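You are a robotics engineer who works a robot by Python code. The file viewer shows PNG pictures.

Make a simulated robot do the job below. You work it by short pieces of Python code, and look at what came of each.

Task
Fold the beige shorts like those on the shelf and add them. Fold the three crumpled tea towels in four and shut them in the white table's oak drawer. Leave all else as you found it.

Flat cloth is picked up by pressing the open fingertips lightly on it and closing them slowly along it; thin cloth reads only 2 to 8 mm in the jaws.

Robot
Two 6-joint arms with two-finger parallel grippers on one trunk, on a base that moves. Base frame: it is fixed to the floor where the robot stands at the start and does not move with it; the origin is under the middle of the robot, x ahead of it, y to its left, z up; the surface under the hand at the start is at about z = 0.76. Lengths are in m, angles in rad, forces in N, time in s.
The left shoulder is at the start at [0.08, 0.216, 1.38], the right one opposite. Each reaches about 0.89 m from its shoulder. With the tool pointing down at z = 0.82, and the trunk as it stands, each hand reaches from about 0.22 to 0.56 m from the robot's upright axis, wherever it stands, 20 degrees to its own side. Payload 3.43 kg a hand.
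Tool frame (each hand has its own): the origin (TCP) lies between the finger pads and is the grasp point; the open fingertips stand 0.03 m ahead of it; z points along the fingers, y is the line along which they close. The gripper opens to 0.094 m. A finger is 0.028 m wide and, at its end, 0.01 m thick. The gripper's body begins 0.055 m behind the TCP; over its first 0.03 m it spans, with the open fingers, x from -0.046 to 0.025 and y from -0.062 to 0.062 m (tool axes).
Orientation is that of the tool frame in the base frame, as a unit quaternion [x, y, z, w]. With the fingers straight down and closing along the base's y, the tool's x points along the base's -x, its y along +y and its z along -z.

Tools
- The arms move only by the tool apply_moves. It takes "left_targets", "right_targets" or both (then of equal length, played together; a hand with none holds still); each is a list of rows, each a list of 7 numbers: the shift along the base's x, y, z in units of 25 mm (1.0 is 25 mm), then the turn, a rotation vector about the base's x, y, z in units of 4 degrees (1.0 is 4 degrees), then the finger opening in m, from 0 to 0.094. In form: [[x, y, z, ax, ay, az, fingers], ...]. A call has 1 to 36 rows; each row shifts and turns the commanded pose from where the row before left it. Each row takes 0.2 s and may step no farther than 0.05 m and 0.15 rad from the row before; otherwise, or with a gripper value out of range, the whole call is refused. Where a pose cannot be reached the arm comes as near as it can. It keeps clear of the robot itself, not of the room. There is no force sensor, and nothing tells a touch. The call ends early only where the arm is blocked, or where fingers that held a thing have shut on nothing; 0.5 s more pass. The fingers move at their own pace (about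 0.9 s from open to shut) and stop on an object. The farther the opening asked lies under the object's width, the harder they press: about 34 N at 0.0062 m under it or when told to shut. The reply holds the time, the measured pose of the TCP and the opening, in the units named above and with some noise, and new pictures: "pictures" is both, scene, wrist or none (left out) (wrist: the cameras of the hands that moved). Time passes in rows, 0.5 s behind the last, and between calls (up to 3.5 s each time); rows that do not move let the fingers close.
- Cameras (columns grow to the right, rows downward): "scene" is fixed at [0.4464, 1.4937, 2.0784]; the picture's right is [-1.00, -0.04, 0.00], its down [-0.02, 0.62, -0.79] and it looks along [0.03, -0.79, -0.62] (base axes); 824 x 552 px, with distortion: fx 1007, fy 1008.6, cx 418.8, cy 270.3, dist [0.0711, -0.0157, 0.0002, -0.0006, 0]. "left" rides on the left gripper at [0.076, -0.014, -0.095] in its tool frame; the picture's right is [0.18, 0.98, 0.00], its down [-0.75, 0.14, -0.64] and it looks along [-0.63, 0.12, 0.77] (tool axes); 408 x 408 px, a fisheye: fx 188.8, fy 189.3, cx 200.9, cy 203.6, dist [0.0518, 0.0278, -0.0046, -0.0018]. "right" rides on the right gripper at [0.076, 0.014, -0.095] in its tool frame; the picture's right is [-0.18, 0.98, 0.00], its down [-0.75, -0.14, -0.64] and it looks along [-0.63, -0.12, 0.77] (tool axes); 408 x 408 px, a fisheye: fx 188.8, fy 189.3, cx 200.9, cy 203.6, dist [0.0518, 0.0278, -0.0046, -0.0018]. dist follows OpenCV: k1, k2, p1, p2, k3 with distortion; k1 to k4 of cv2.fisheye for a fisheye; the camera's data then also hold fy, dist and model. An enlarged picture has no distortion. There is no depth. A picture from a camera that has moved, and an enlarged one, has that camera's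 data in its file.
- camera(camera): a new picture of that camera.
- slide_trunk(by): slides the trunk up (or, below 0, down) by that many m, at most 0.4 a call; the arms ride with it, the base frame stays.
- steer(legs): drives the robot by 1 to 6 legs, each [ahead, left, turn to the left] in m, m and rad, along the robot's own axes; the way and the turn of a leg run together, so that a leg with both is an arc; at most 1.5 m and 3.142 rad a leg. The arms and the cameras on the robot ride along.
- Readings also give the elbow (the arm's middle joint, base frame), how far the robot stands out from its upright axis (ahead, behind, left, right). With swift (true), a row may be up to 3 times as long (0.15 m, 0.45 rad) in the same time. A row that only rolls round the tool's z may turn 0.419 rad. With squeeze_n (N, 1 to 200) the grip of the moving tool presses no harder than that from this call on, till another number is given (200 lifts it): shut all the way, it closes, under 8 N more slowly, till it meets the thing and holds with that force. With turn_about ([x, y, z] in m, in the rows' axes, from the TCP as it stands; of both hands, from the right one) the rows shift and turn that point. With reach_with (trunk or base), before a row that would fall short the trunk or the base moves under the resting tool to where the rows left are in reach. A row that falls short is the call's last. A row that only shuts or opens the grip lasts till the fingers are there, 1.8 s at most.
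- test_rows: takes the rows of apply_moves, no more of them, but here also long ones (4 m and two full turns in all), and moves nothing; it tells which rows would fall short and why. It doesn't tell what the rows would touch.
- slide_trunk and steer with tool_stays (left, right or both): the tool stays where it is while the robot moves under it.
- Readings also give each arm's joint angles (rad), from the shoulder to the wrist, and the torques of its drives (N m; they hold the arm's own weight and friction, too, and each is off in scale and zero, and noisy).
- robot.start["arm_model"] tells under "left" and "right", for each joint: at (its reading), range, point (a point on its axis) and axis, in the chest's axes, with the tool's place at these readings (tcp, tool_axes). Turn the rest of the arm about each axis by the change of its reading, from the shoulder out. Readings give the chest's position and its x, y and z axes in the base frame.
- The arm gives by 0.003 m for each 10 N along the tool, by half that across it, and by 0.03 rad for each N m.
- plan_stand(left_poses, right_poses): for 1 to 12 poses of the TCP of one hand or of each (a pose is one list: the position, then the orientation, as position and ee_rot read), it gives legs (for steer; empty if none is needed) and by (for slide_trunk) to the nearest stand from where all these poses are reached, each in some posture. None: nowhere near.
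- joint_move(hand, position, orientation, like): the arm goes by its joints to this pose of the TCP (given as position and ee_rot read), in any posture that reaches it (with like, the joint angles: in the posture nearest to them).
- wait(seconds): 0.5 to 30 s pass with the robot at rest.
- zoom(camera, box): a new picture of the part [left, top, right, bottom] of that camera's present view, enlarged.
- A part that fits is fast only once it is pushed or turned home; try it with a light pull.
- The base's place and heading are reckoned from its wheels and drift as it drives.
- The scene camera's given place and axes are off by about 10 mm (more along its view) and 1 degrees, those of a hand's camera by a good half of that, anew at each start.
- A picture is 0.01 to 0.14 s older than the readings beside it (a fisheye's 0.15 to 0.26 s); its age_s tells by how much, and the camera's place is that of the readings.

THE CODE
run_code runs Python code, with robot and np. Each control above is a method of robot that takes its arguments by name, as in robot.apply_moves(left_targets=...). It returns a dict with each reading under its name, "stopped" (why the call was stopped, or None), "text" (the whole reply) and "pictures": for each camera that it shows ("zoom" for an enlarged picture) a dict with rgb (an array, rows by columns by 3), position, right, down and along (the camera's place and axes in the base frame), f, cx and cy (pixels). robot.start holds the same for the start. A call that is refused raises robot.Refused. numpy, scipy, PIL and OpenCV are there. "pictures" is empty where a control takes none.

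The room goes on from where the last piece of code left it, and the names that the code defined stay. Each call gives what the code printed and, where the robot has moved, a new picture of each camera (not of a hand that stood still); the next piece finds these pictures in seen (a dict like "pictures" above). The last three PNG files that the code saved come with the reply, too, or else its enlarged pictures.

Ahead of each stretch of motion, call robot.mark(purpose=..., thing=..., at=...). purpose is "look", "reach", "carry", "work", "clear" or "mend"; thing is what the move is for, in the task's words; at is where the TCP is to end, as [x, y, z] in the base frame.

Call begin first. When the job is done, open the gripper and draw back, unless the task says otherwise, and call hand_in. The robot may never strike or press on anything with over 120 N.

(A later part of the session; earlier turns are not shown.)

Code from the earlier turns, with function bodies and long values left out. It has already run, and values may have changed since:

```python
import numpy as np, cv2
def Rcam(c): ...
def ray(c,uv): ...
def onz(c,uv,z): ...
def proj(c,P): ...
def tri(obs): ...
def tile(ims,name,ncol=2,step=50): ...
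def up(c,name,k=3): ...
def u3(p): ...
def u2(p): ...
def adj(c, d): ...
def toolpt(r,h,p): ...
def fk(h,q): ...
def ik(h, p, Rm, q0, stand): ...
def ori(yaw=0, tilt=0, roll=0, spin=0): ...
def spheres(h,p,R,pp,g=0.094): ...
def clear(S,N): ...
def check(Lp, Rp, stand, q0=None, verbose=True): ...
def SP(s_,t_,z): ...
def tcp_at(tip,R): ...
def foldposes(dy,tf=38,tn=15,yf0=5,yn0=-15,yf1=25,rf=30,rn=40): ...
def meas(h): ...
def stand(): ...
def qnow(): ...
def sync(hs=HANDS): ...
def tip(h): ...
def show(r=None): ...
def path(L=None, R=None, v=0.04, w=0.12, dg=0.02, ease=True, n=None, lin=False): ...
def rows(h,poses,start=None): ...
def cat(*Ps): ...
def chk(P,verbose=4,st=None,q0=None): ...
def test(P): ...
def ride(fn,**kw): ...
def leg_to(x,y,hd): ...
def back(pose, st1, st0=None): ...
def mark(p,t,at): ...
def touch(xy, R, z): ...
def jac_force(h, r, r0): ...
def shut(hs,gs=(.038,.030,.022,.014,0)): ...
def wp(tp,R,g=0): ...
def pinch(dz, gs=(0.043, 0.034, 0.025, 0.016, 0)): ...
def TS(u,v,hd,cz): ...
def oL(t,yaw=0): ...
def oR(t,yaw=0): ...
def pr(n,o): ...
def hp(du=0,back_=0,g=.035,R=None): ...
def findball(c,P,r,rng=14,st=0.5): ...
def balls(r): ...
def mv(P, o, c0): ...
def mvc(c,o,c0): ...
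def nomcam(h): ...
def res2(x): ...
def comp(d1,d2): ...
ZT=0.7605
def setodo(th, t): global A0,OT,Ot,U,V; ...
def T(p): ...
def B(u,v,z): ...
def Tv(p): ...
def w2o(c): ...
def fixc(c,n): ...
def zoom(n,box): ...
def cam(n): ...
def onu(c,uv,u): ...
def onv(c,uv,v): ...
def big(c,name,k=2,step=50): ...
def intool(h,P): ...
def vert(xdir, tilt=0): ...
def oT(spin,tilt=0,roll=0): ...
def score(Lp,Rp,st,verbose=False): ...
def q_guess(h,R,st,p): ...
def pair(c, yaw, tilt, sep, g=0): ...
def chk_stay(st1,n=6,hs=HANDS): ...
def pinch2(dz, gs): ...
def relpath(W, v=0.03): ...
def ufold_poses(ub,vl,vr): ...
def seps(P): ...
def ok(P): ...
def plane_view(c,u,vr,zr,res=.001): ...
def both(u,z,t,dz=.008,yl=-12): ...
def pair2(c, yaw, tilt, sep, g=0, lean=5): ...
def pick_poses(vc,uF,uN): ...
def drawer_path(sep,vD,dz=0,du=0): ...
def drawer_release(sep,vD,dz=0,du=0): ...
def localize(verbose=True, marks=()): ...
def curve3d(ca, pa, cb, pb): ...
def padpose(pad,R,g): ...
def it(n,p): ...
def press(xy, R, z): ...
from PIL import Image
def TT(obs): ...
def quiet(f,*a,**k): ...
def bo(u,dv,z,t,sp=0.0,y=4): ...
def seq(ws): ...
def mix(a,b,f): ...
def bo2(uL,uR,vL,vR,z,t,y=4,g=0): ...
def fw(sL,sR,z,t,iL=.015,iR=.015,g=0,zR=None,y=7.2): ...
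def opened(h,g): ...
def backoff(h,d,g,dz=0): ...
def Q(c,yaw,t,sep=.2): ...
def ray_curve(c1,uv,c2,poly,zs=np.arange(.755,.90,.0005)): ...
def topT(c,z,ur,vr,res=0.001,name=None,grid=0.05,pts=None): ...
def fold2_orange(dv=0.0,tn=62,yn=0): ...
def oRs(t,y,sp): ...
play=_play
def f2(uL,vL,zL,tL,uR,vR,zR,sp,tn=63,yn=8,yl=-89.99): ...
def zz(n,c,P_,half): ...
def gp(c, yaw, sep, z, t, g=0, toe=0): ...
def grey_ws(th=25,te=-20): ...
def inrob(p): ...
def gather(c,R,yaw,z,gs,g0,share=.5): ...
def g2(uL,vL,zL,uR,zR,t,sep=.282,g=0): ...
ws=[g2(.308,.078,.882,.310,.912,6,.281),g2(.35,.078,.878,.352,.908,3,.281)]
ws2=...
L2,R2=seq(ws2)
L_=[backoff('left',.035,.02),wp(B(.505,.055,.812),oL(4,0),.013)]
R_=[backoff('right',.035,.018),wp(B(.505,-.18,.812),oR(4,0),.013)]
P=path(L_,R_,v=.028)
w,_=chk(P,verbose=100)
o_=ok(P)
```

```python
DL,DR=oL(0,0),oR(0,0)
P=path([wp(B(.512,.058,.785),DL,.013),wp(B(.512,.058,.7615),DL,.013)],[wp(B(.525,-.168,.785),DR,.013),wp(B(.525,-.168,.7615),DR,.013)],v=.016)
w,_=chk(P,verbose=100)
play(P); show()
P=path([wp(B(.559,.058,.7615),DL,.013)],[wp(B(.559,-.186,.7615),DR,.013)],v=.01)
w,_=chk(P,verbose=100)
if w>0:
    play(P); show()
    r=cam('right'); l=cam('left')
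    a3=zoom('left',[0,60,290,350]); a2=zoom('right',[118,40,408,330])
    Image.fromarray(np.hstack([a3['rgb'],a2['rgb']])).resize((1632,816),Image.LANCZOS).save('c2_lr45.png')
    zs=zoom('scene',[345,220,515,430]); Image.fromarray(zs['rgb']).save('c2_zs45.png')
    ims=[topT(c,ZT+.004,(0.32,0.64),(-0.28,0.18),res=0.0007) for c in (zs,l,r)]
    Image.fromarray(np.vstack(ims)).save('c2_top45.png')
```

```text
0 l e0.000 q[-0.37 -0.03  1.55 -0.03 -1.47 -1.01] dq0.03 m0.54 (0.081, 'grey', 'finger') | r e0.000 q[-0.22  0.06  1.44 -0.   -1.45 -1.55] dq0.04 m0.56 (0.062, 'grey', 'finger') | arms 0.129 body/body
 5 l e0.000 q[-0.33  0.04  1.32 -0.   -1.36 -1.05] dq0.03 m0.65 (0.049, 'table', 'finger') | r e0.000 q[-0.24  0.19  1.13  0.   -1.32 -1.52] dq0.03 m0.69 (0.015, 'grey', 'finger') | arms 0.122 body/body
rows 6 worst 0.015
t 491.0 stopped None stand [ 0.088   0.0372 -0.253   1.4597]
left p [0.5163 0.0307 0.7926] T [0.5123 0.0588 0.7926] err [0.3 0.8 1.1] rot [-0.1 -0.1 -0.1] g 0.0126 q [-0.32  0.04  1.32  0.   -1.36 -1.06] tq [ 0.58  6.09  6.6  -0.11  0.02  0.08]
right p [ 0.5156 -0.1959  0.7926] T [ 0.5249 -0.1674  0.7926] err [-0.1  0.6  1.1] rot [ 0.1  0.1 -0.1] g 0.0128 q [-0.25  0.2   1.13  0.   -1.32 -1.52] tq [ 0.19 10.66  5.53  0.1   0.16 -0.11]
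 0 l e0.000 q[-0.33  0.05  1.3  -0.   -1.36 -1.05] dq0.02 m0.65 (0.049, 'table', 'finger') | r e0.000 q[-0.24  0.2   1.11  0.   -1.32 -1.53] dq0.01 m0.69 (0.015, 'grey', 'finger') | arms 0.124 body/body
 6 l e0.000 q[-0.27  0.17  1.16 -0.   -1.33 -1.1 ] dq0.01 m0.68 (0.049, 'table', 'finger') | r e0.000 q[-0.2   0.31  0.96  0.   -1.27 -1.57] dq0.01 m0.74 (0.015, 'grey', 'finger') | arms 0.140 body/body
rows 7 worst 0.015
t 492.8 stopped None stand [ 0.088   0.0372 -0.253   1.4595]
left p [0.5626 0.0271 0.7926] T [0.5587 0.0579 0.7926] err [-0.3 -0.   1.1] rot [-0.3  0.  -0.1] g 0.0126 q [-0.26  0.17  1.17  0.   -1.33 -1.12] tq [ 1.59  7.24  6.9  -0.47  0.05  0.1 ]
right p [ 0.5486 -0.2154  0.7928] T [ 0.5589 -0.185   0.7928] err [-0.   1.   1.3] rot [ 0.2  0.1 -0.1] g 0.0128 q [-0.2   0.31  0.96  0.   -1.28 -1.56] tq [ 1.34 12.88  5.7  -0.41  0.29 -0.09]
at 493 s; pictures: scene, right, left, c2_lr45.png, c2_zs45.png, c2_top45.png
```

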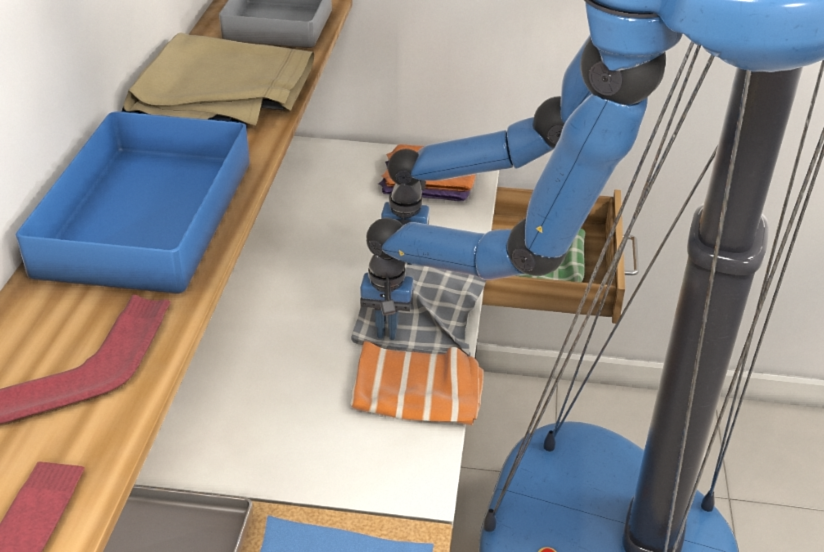

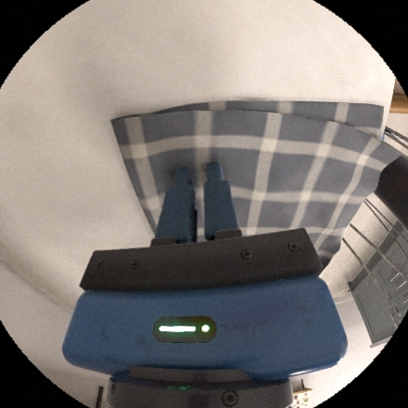

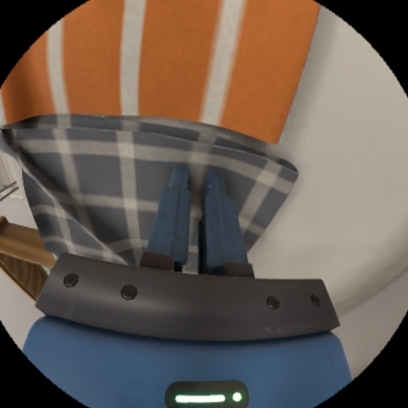

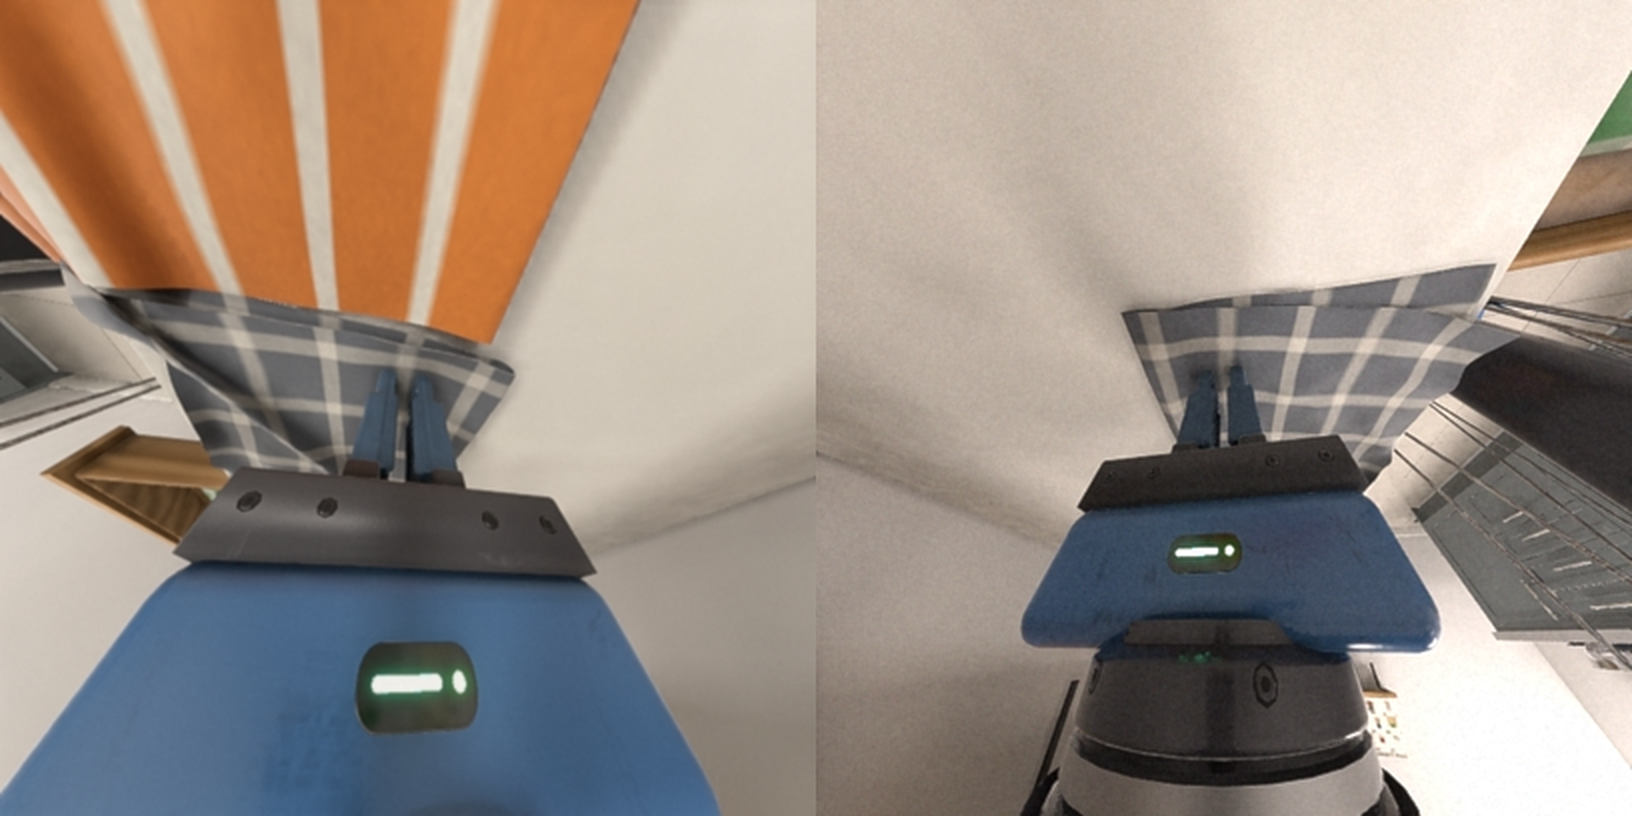

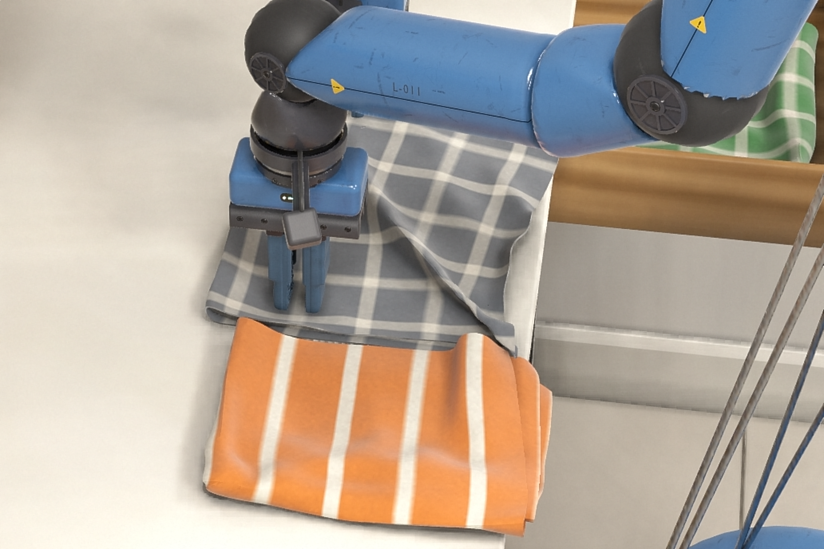

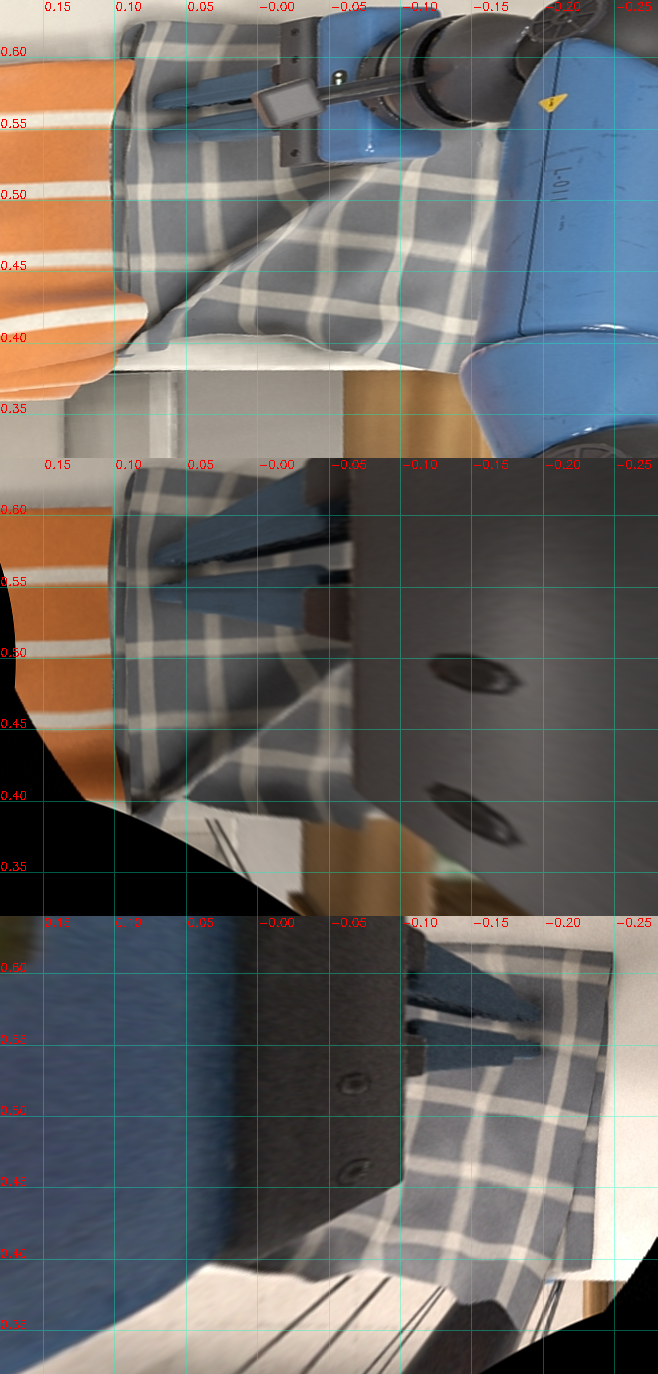

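```python
P=path([wp(B(.505,.058,.7615),DL,.013)],[wp(B(.520,-.184,.7615),DR,.013)],v=.013)
P2=dict(P)
play(P)
L_=[wp(B(.508,.060,.783),DL,.02),wp(B(.540,.068,.787),DL,.05)]
R_=[wp(B(.523,-.188,.783),DR,.02),wp(B(.546,-.212,.787),DR,.05)]
P=path(L_,R_,v=.02); w,_=chk(P,verbose=100)
if w>0:
    play(P); show()
    r=cam('right'); l=cam('left')
    a3=zoom('left',[0,60,290,350]); a2=zoom('right',[118,40,408,330])
    Image.fromarray(np.hstack([a3['rgb'],a2['rgb']])).resize((1632,816),Image.LANCZOS).save('c2_lr46.png')
    zs=zoom('scene',[345,220,515,430])
    ims=[topT(c,ZT+.004,(0.32,0.64),(-0.28,0.18),res=0.0007) for c in (zs,l,r)]
    Image.fromarray(np.vstack(ims)).save('c2_top46.png')
```

```text
0 l e0.000 q[-0.34  0.02  1.37 -0.   -1.39 -1.04] dq0.03 m0.62 (0.056, 'grey', 'finger') | r e0.000 q[-0.2   0.17  1.19  0.   -1.36 -1.57] dq0.04 m0.65 (0.024, 'grey', 'finger') | arms 0.139 body/body
 4 l e0.000 q[-0.27  0.08  1.36 -0.   -1.44 -1.11] dq0.02 m0.57 (0.074, 'grey', 'finger') | r e0.000 q[-0.13  0.23  1.15 -0.   -1.39 -1.63] dq0.03 m0.62 (0.041, 'grey', 'finger') | arms 0.176 body/body
rows 5 worst 0.024
t 496.2 stopped None stand [ 0.088   0.0372 -0.253   1.4595]
left p [0.5443 0.0392 0.8172] T [0.5398 0.069  0.8172] err [-0.2  1.   0.2] rot [-0.2 -0.2 -0.1] g 0.0502 q [-0.26  0.07  1.36  0.   -1.44 -1.12] tq [ 0.47  7.76  7.92 -0.12  0.06  0.09]
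right p [ 0.5337 -0.2412  0.8174] T [ 0.5456 -0.2116  0.8174] err [-0.4  0.4  0.4] rot [-0.2  0.  -0.1] g 0.0504 q [-0.14  0.24  1.15 -0.   -1.39 -1.62] tq [ 0.38 12.74  6.63  0.04  0.1  -0.14]
at 496 s; pictures: scene, right, left, c2_lr46.png, c2_top46.png
```

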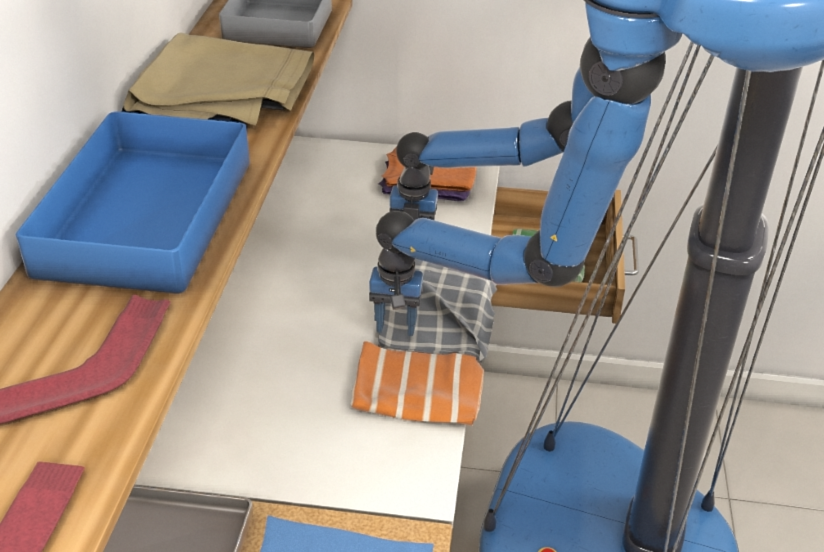

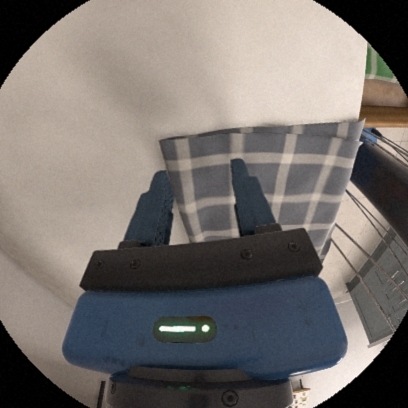

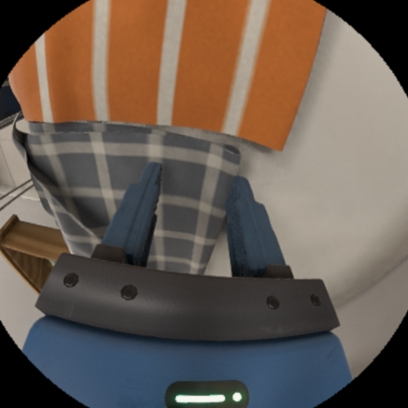

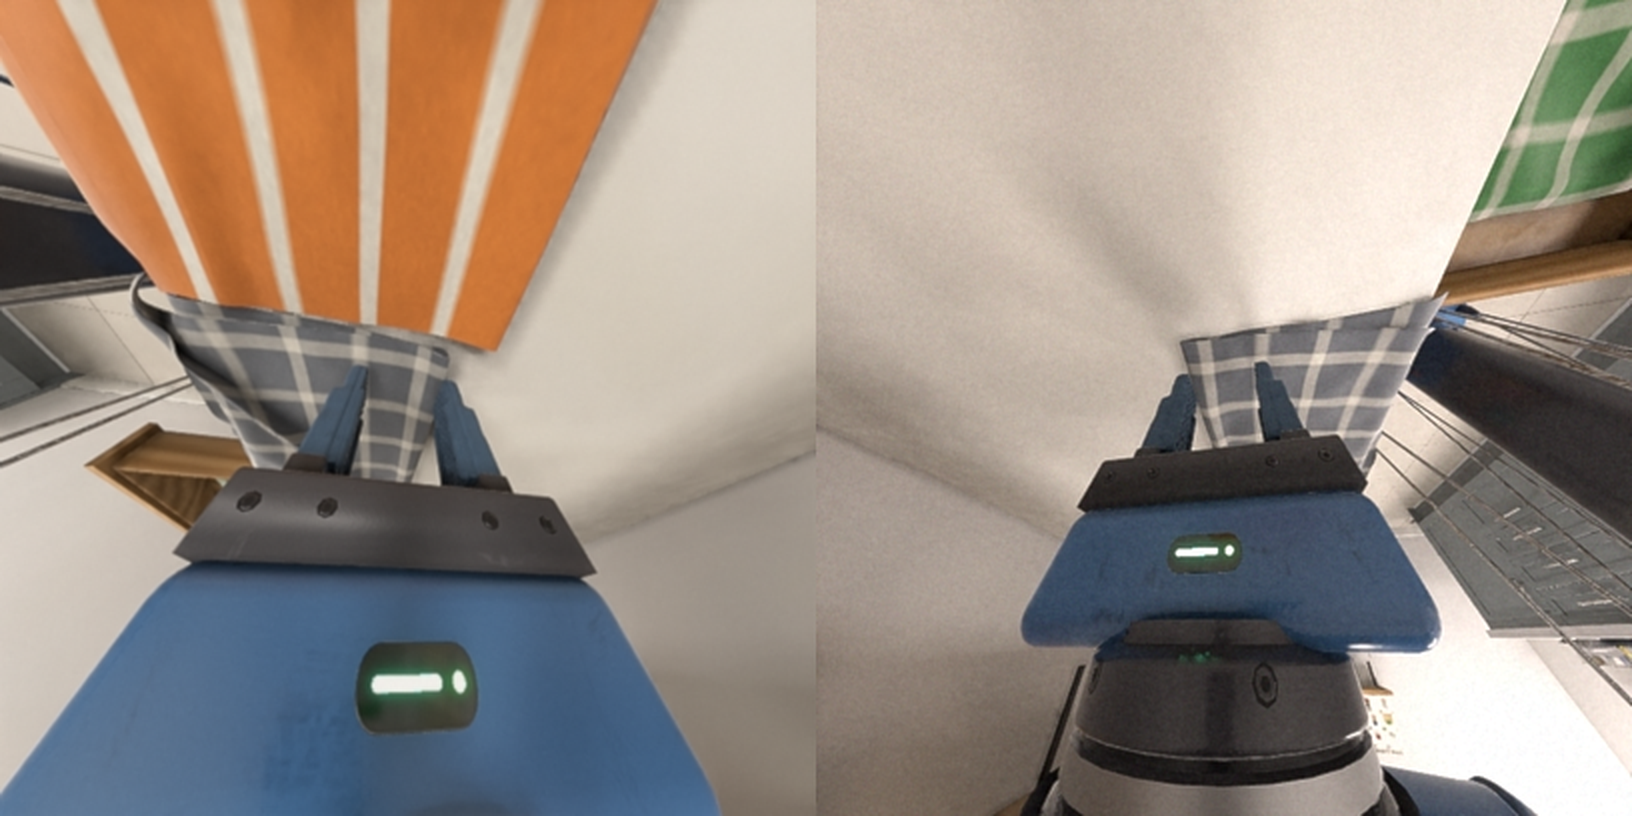

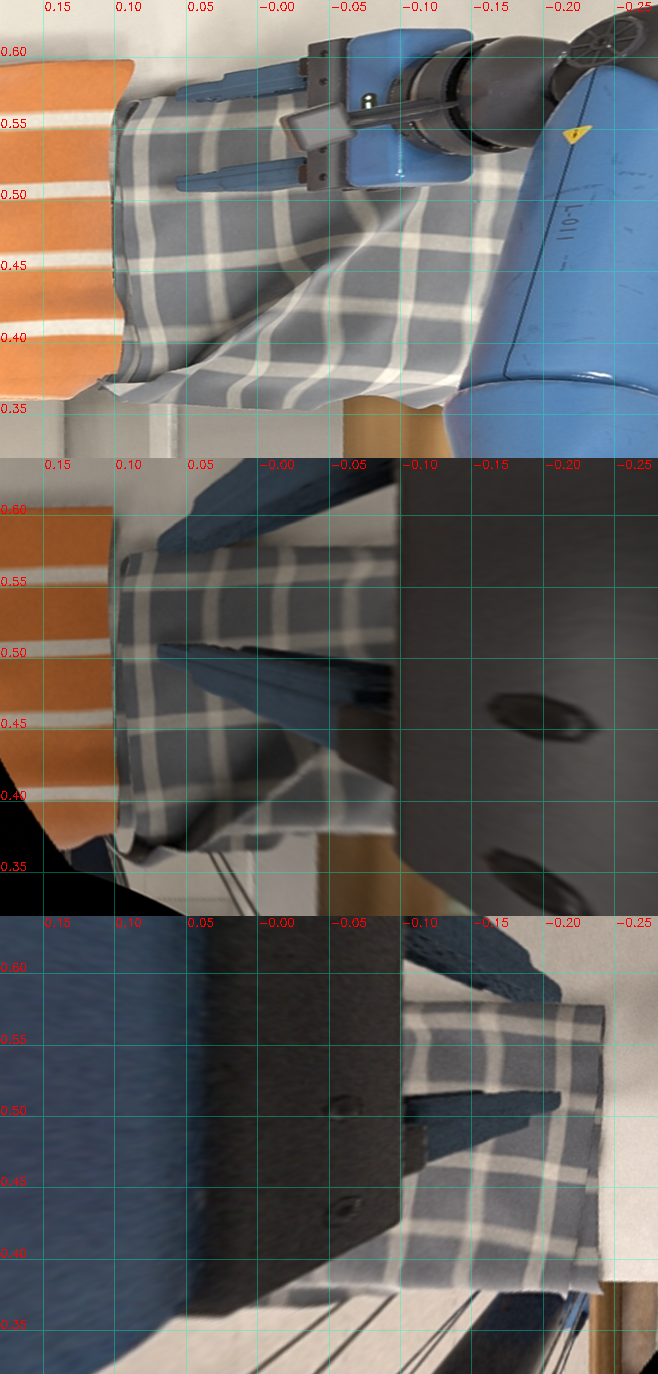

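```python
cL=(.539,.068); cR=(.548,-.212)
P=path([wp(B(*cL,.7612),DL,.05)],[wp(B(*cR,.7612),DR,.044)],v=.012)
play(P); show()
gl=[.05-.036*i/7 for i in range(1,8)]; gr=[.044-.030*i/7 for i in range(1,8)]
P={'left':gather(cL,DL,0,.7612,gl,.05,-.5),'right':gather(cR,DR,0,.7612,gr,.044,-.5)}
P['left'].append(wp(B(cL[0]+.022,cL[1],.7615),DL,0)); P['right'].append(wp(B(cR[0]+.019,cR[1],.7615),DR,0))
w,_=chk(P,verbose=100)
if w>0:
    play(P); show()
    r=cam('right'); l=cam('left')
    a3=zz('left',l,tip('left'),60); a2=zz('right',r,tip('right'),60)
    Image.fromarray(np.hstack([a3['rgb'],a2['rgb']])).resize((1400,700),Image.LANCZOS).save('c2_lr47.png')
    zs=zoom('scene',[345,220,515,430])
    ims=[topT(c,ZT+.004,(0.32,0.64),(-0.28,0.18),res=0.0007) for c in (zs,r)]
    Image.fromarray(np.vstack(ims)).save('c2_top47.png')
```

```text
t 497.3 stopped None stand [ 0.088   0.0372 -0.253   1.4597]
left p [0.5436 0.0389 0.7929] T [0.5391 0.0686 0.7929] err [0.1 0.6 1.7] rot [-0.1 -0.2 -0.1] g 0.0502 q [-0.26  0.09  1.26  0.   -1.35 -1.12] tq [ 0.08  6.58  6.    0.   -0.08  0.1 ]
right p [ 0.5365 -0.2415  0.7933] T [ 0.5484 -0.2117  0.7933] err [0.4 0.3 2.1] rot [-0.1  0.2 -0.1] g 0.0416 q [-0.14  0.28  1.01 -0.   -1.3  -1.62] tq [-0.02 12.14  5.8   0.09  0.13 -0.06]
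 0 l e0.000 q[-0.27  0.11  1.24 -0.   -1.34 -1.11] dq0.02 m0.66 (0.049, 'table', 'finger') | r e0.000 q[-0.14  0.28  1.   -0.   -1.28 -1.63] dq0.01 m0.72 (0.015, 'grey', 'finger') | arms 0.176 body/body
 7 l e0.000 q[-0.25  0.16  1.17 -0.   -1.33 -1.13] dq0.01 m0.68 (0.049, 'table', 'finger') | r e0.000 q[-0.14  0.34  0.91  0.   -1.25 -1.63] dq0.02 m0.75 (0.015, 'grey', 'finger') | arms 0.176 body/body
rows 8 worst 0.015
t 499.7 stopped None stand [ 0.088   0.0372 -0.253   1.4595]
left p [0.5657 0.0371 0.7936] T [0.5612 0.0681 0.7936] err [0.2 0.1 2.1] rot [-0.1 -0.1 -0.1] g 0.0105 q [-0.24  0.16  1.18  0.   -1.34 -1.14] tq [ 0.84  7.13  6.85 -0.21  0.13  0.07]
right p [ 0.5544 -0.2419  0.7934] T [ 0.5663 -0.2111  0.7934] err [-0.7  1.   1.9] rot [ 0.1  0.2 -0.1] g 0.0029 q [-0.15  0.34  0.92  0.   -1.26 -1.62] tq [ 0.27 13.12  5.62  0.06  0.2  -0.1 ]
at 500 s; pictures: scene, right, left, c2_lr47.png, c2_top47.png
```

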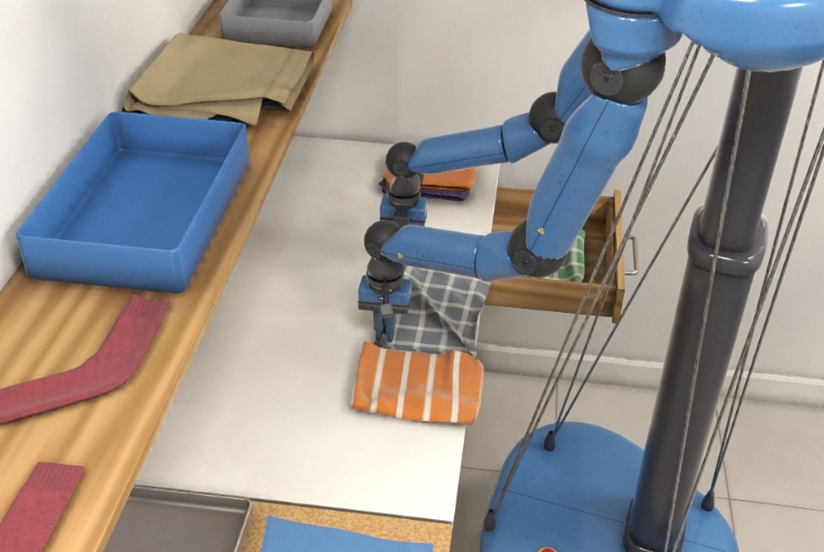

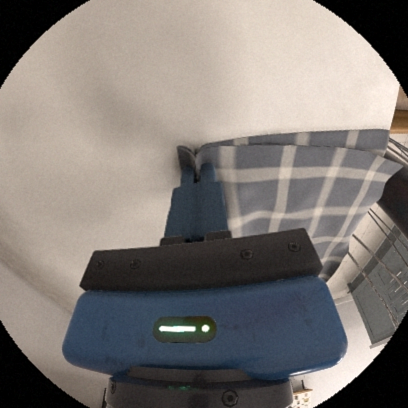

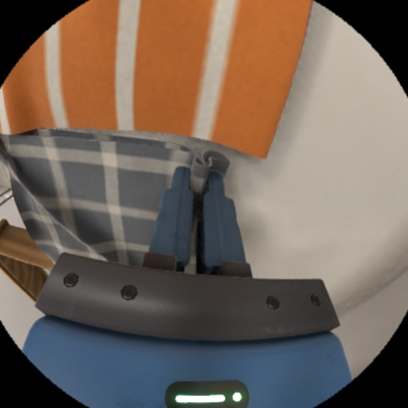

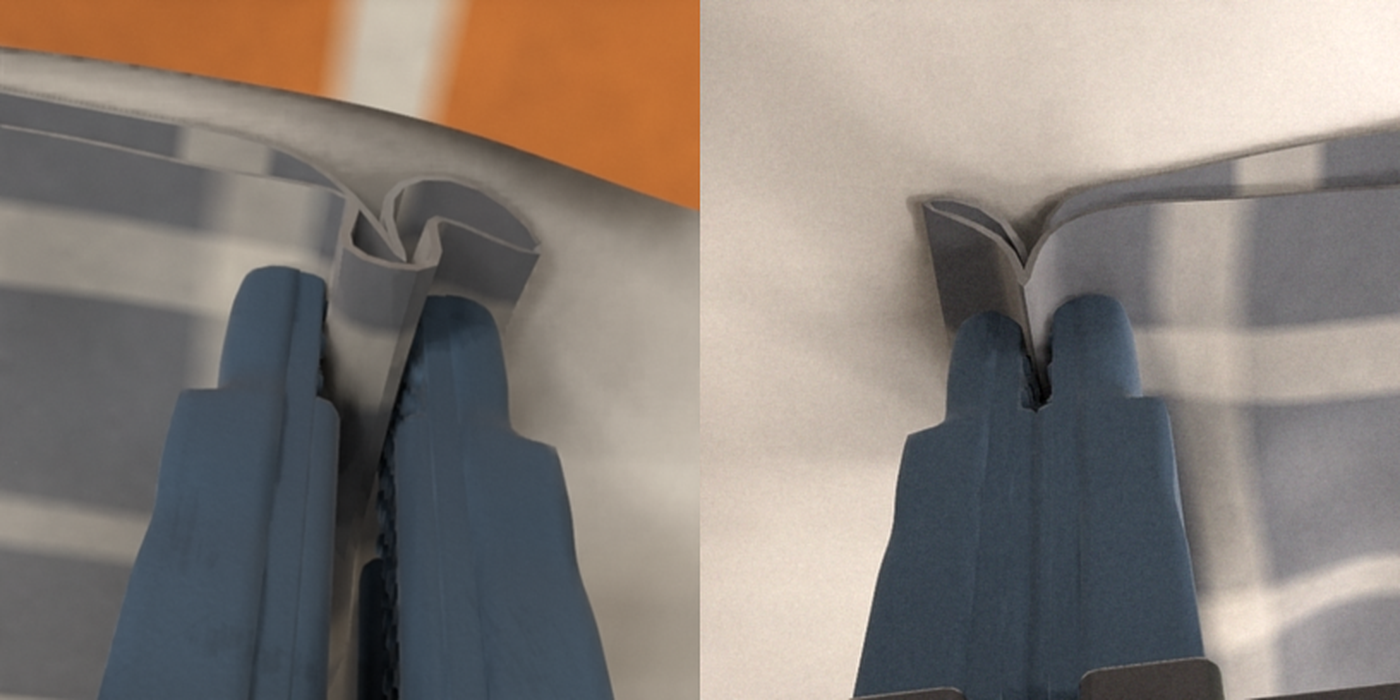

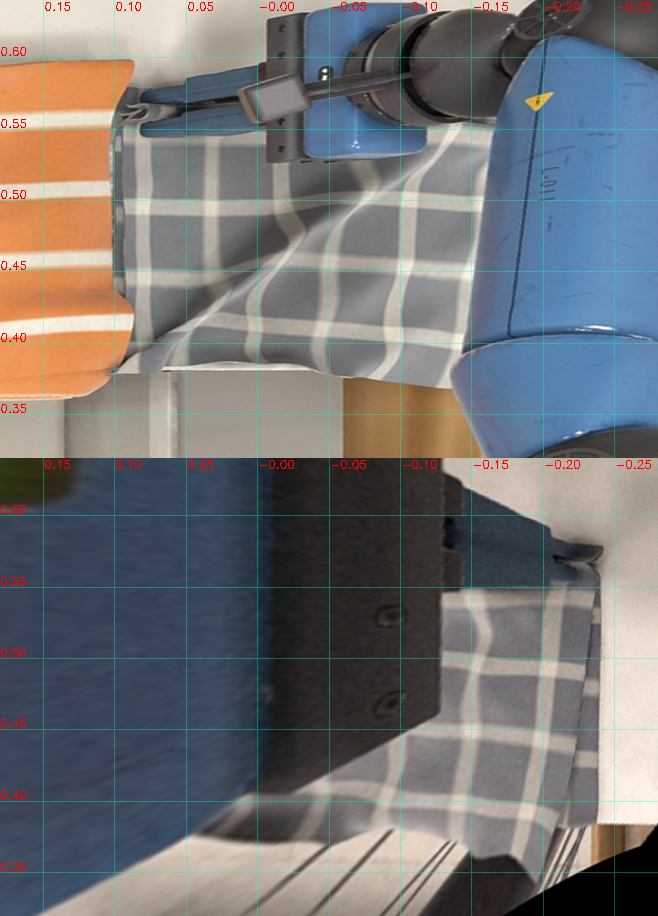

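```python
L_=[wp(B(.562,.068,.785),DL,0),wp(B(.585,.068,.808),oL(-5,0),0),wp(B(.607,.068,.795),oL(-8,0),0)]
R_=[wp(B(.567,-.211,.785),DR,0),wp(B(.588,-.211,.808),oR(-1,0),0),wp(B(.603,-.211,.795),oR(-3,0),0)]
P=path(L_,R_,v=.016); w,_=chk(P,verbose=100); o_=ok(P); print(o_)
if w>0 and o_:
    play(P); show()
    r=cam('right'); l=cam('left')
    a3=zz('left',l,tip('left'),60); a2=zz('right',r,tip('right'),60)
    Image.fromarray(np.hstack([a3['rgb'],a2['rgb']])).resize((1400,700),Image.LANCZOS).save('c2_lr48.png')
    zs=zoom('scene',[335,220,515,430]); Image.fromarray(zs['rgb']).save('c2_zs48.png')
    ims=[topT(c,ZT+.004,(0.32,0.66),(-0.28,0.18),res=0.0007) for c in (zs,r)]
    Image.fromarray(np.vstack(ims)).save('c2_top48.png')
```

```text
0 l e0.000 q[-0.25  0.15  1.2  -0.   -1.36 -1.13] dq0.02 m0.65 (0.056, 'table', 'finger') | r e0.000 q[-0.14  0.33  0.95 -0.   -1.28 -1.63] dq0.04 m0.72 (0.022, 'grey', 'finger') | arms 0.176 body/body
 6 l e0.000 q[-0.17  0.37  0.97  0.05 -1.47 -1.21] dq0.07 m0.53 (0.079, 'grey', 'finger') | r e0.000 q[-0.15  0.48  0.8  -0.   -1.33 -1.62] dq0.07 m0.67 (0.049, 'grey', 'finger') | arms 0.175 body/body
rows 7 worst 0.022
True
t 501.6 stopped None stand [ 0.088   0.0372 -0.253   1.4595]
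left p [0.6163 0.0346 0.8245] T [0.6119 0.0686 0.8245] err [ 0.8  0.5 -0.2] rot [-0.3  0.2 -0.2] g 0.0103 q [-0.16  0.37  0.98  0.05 -1.48 -1.22] tq [ 0.79 10.84  8.05 -0.11 -0.24  0.09]
right p [ 0.5925 -0.243   0.8258] T [ 0.6044 -0.2099  0.8258] err [-0.1  1.1  0.8] rot [-0.2  0.  -0. ] g 0.0029 q [-0.16  0.48  0.81 -0.   -1.34 -1.61] tq [ 0.54 16.25  6.25  0.08 -0.01 -0.12]
at 502 s; pictures: scene, right, left, c2_lr48.png, c2_zs48.png, c2_top48.png
```

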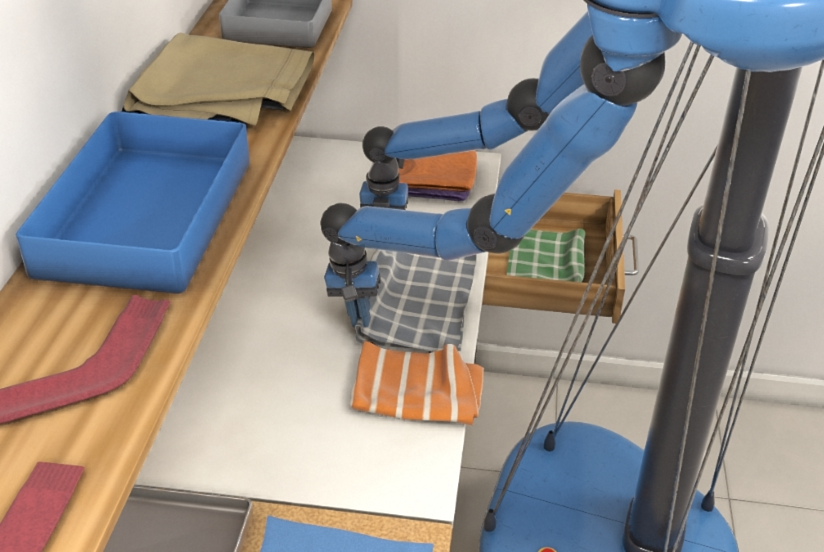

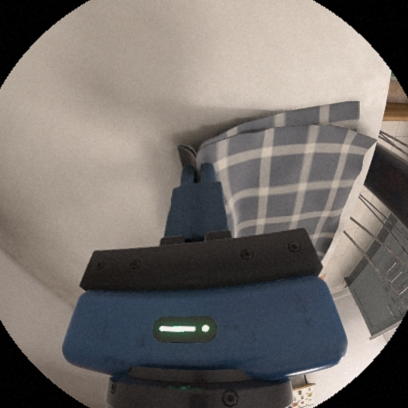

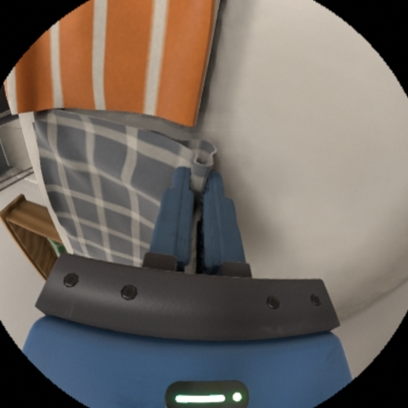

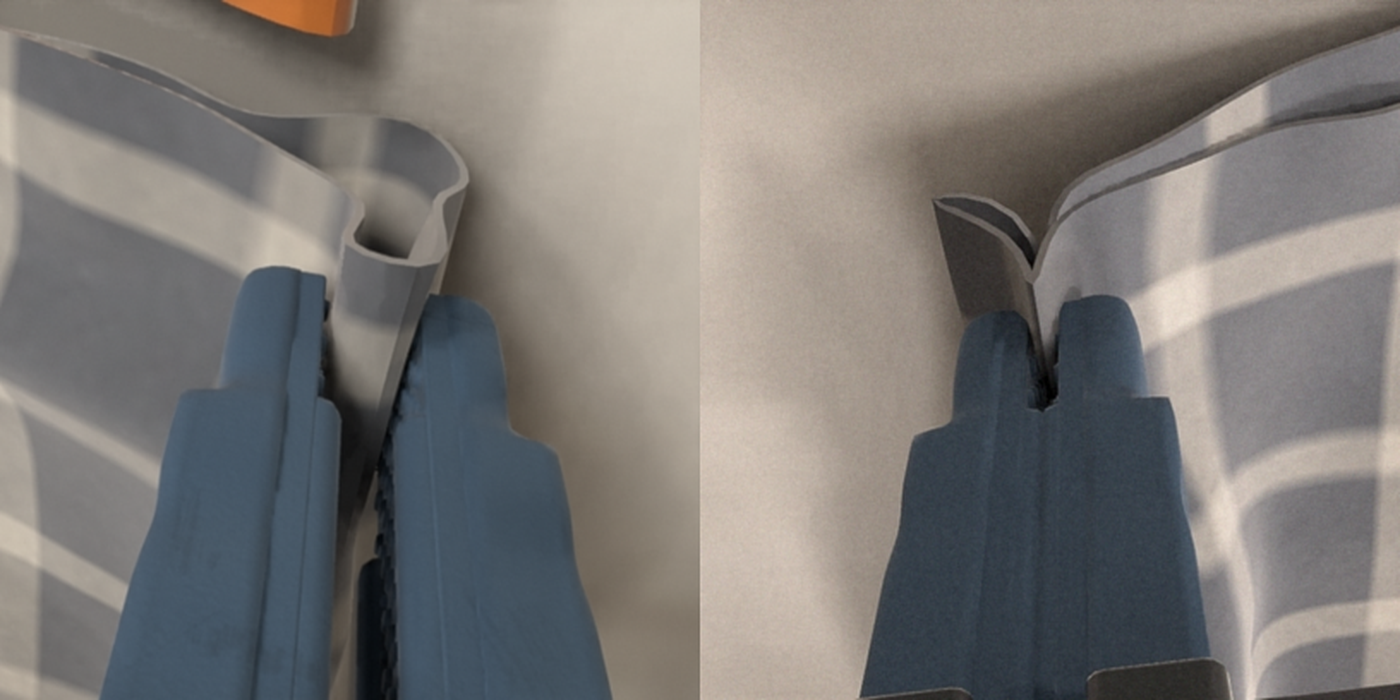

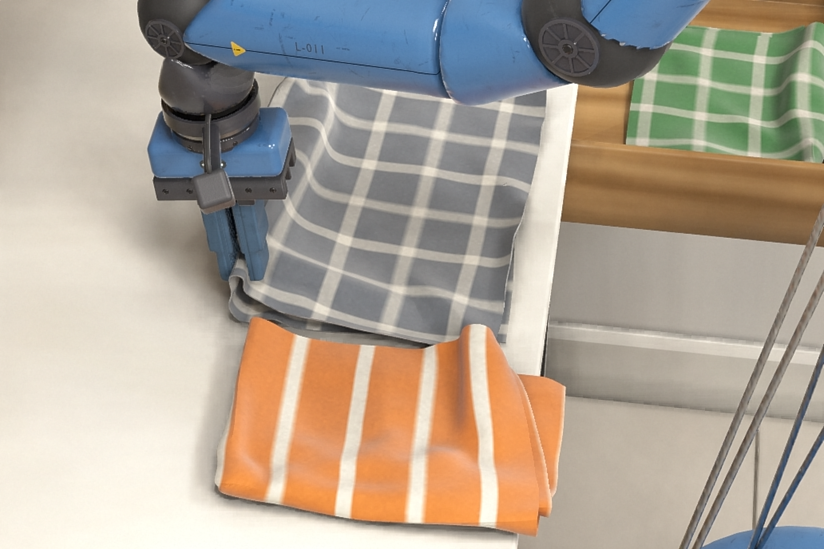

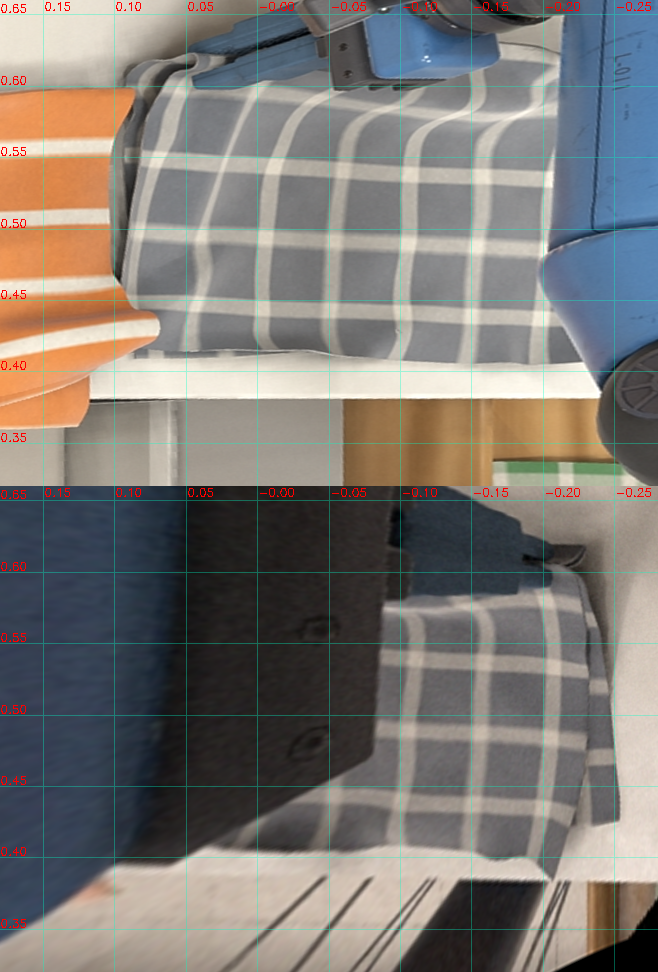

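```python
mark('mend','grey tea towel',B(.445,-.25,.79))
P=path([wp(B(.609,.068,.778),oL(-10,0),0)],[wp(B(.603,-.211,.771),oR(-2,0),0)],v=.014)
P['right']=list(P['right'])+[wp(B(.603,-.211,.771),oR(-2,0),.016)]; P['left']=list(P['left'])+[P['left'][-1]]
play(P)
R_=[wp(B(.60,-.212,.80),DR,.016),wp(B(.53,-.235,.815),DR,.012),wp(B(.45,-.25,.79),DR,0)]
P=path(None,R_,v=.03); w,_=chk(P,verbose=100); o_=ok(P); print(o_)
if w>0 and o_:
    play(P); show()
    r=cam('right')
    a2=zoom('right',[30,40,330,340]); Image.fromarray(a2['rgb']).resize((816,816),Image.LANCZOS).save('c2_lr49.png')
    zs=zoom('scene',[335,220,515,430])
    ims=[topT(c,ZT+.004,(0.32,0.68),(-0.30,0.18),res=0.0007) for c in (zs,r)]
    Image.fromarray(np.vstack(ims)).save('c2_top49.png')
```

```text
0 l e0.000 q[-0.17  0.44  0.8   0.06 -1.4  -1.22] dq0.02 m0.60 (0.064, 'table', 'finger') | r e0.000 q[-0.14  0.47  0.79 -0.   -1.28 -1.62] dq0.15 m0.73 (0.039, 'grey', 'finger') | arms 0.177 body/body
 7 l e0.000 q[-0.17  0.44  0.8   0.06 -1.4  -1.22] dq0.00 m0.60 (0.064, 'table', 'finger') | r e0.000 q[-0.   -0.04  1.5  -0.   -1.46 -1.76] dq0.03 m0.54 (0.044, 'grey', 'finger') | arms 0.269 body/body
rows 8 worst 0.039
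True
t 505.6 stopped None stand [ 0.088   0.0372 -0.253   1.4595]
left p [0.6189 0.0343 0.8077] T [0.6145 0.0684 0.8077] err [0.3 0.4 0.2] rot [-0.1 -0.2 -0.1] g 0.0105 q [-0.16  0.43  0.82  0.06 -1.41 -1.23] tq [ 0.59 11.22  7.27 -0.05 -0.27  0.07]
right p [ 0.4352 -0.2731  0.8205] T [ 0.4491 -0.2492  0.8205] err [-0.8  0.9  0.5] rot [-0.1  0.1 -0.1] g 0.0 q [-0.02 -0.04  1.51 -0.   -1.47 -1.74] tq [-0.26  7.42  7.27  0.02  0.04 -0.05]
at 506 s; pictures: scene, right, left, c2_lr49.png, c2_top49.png
```

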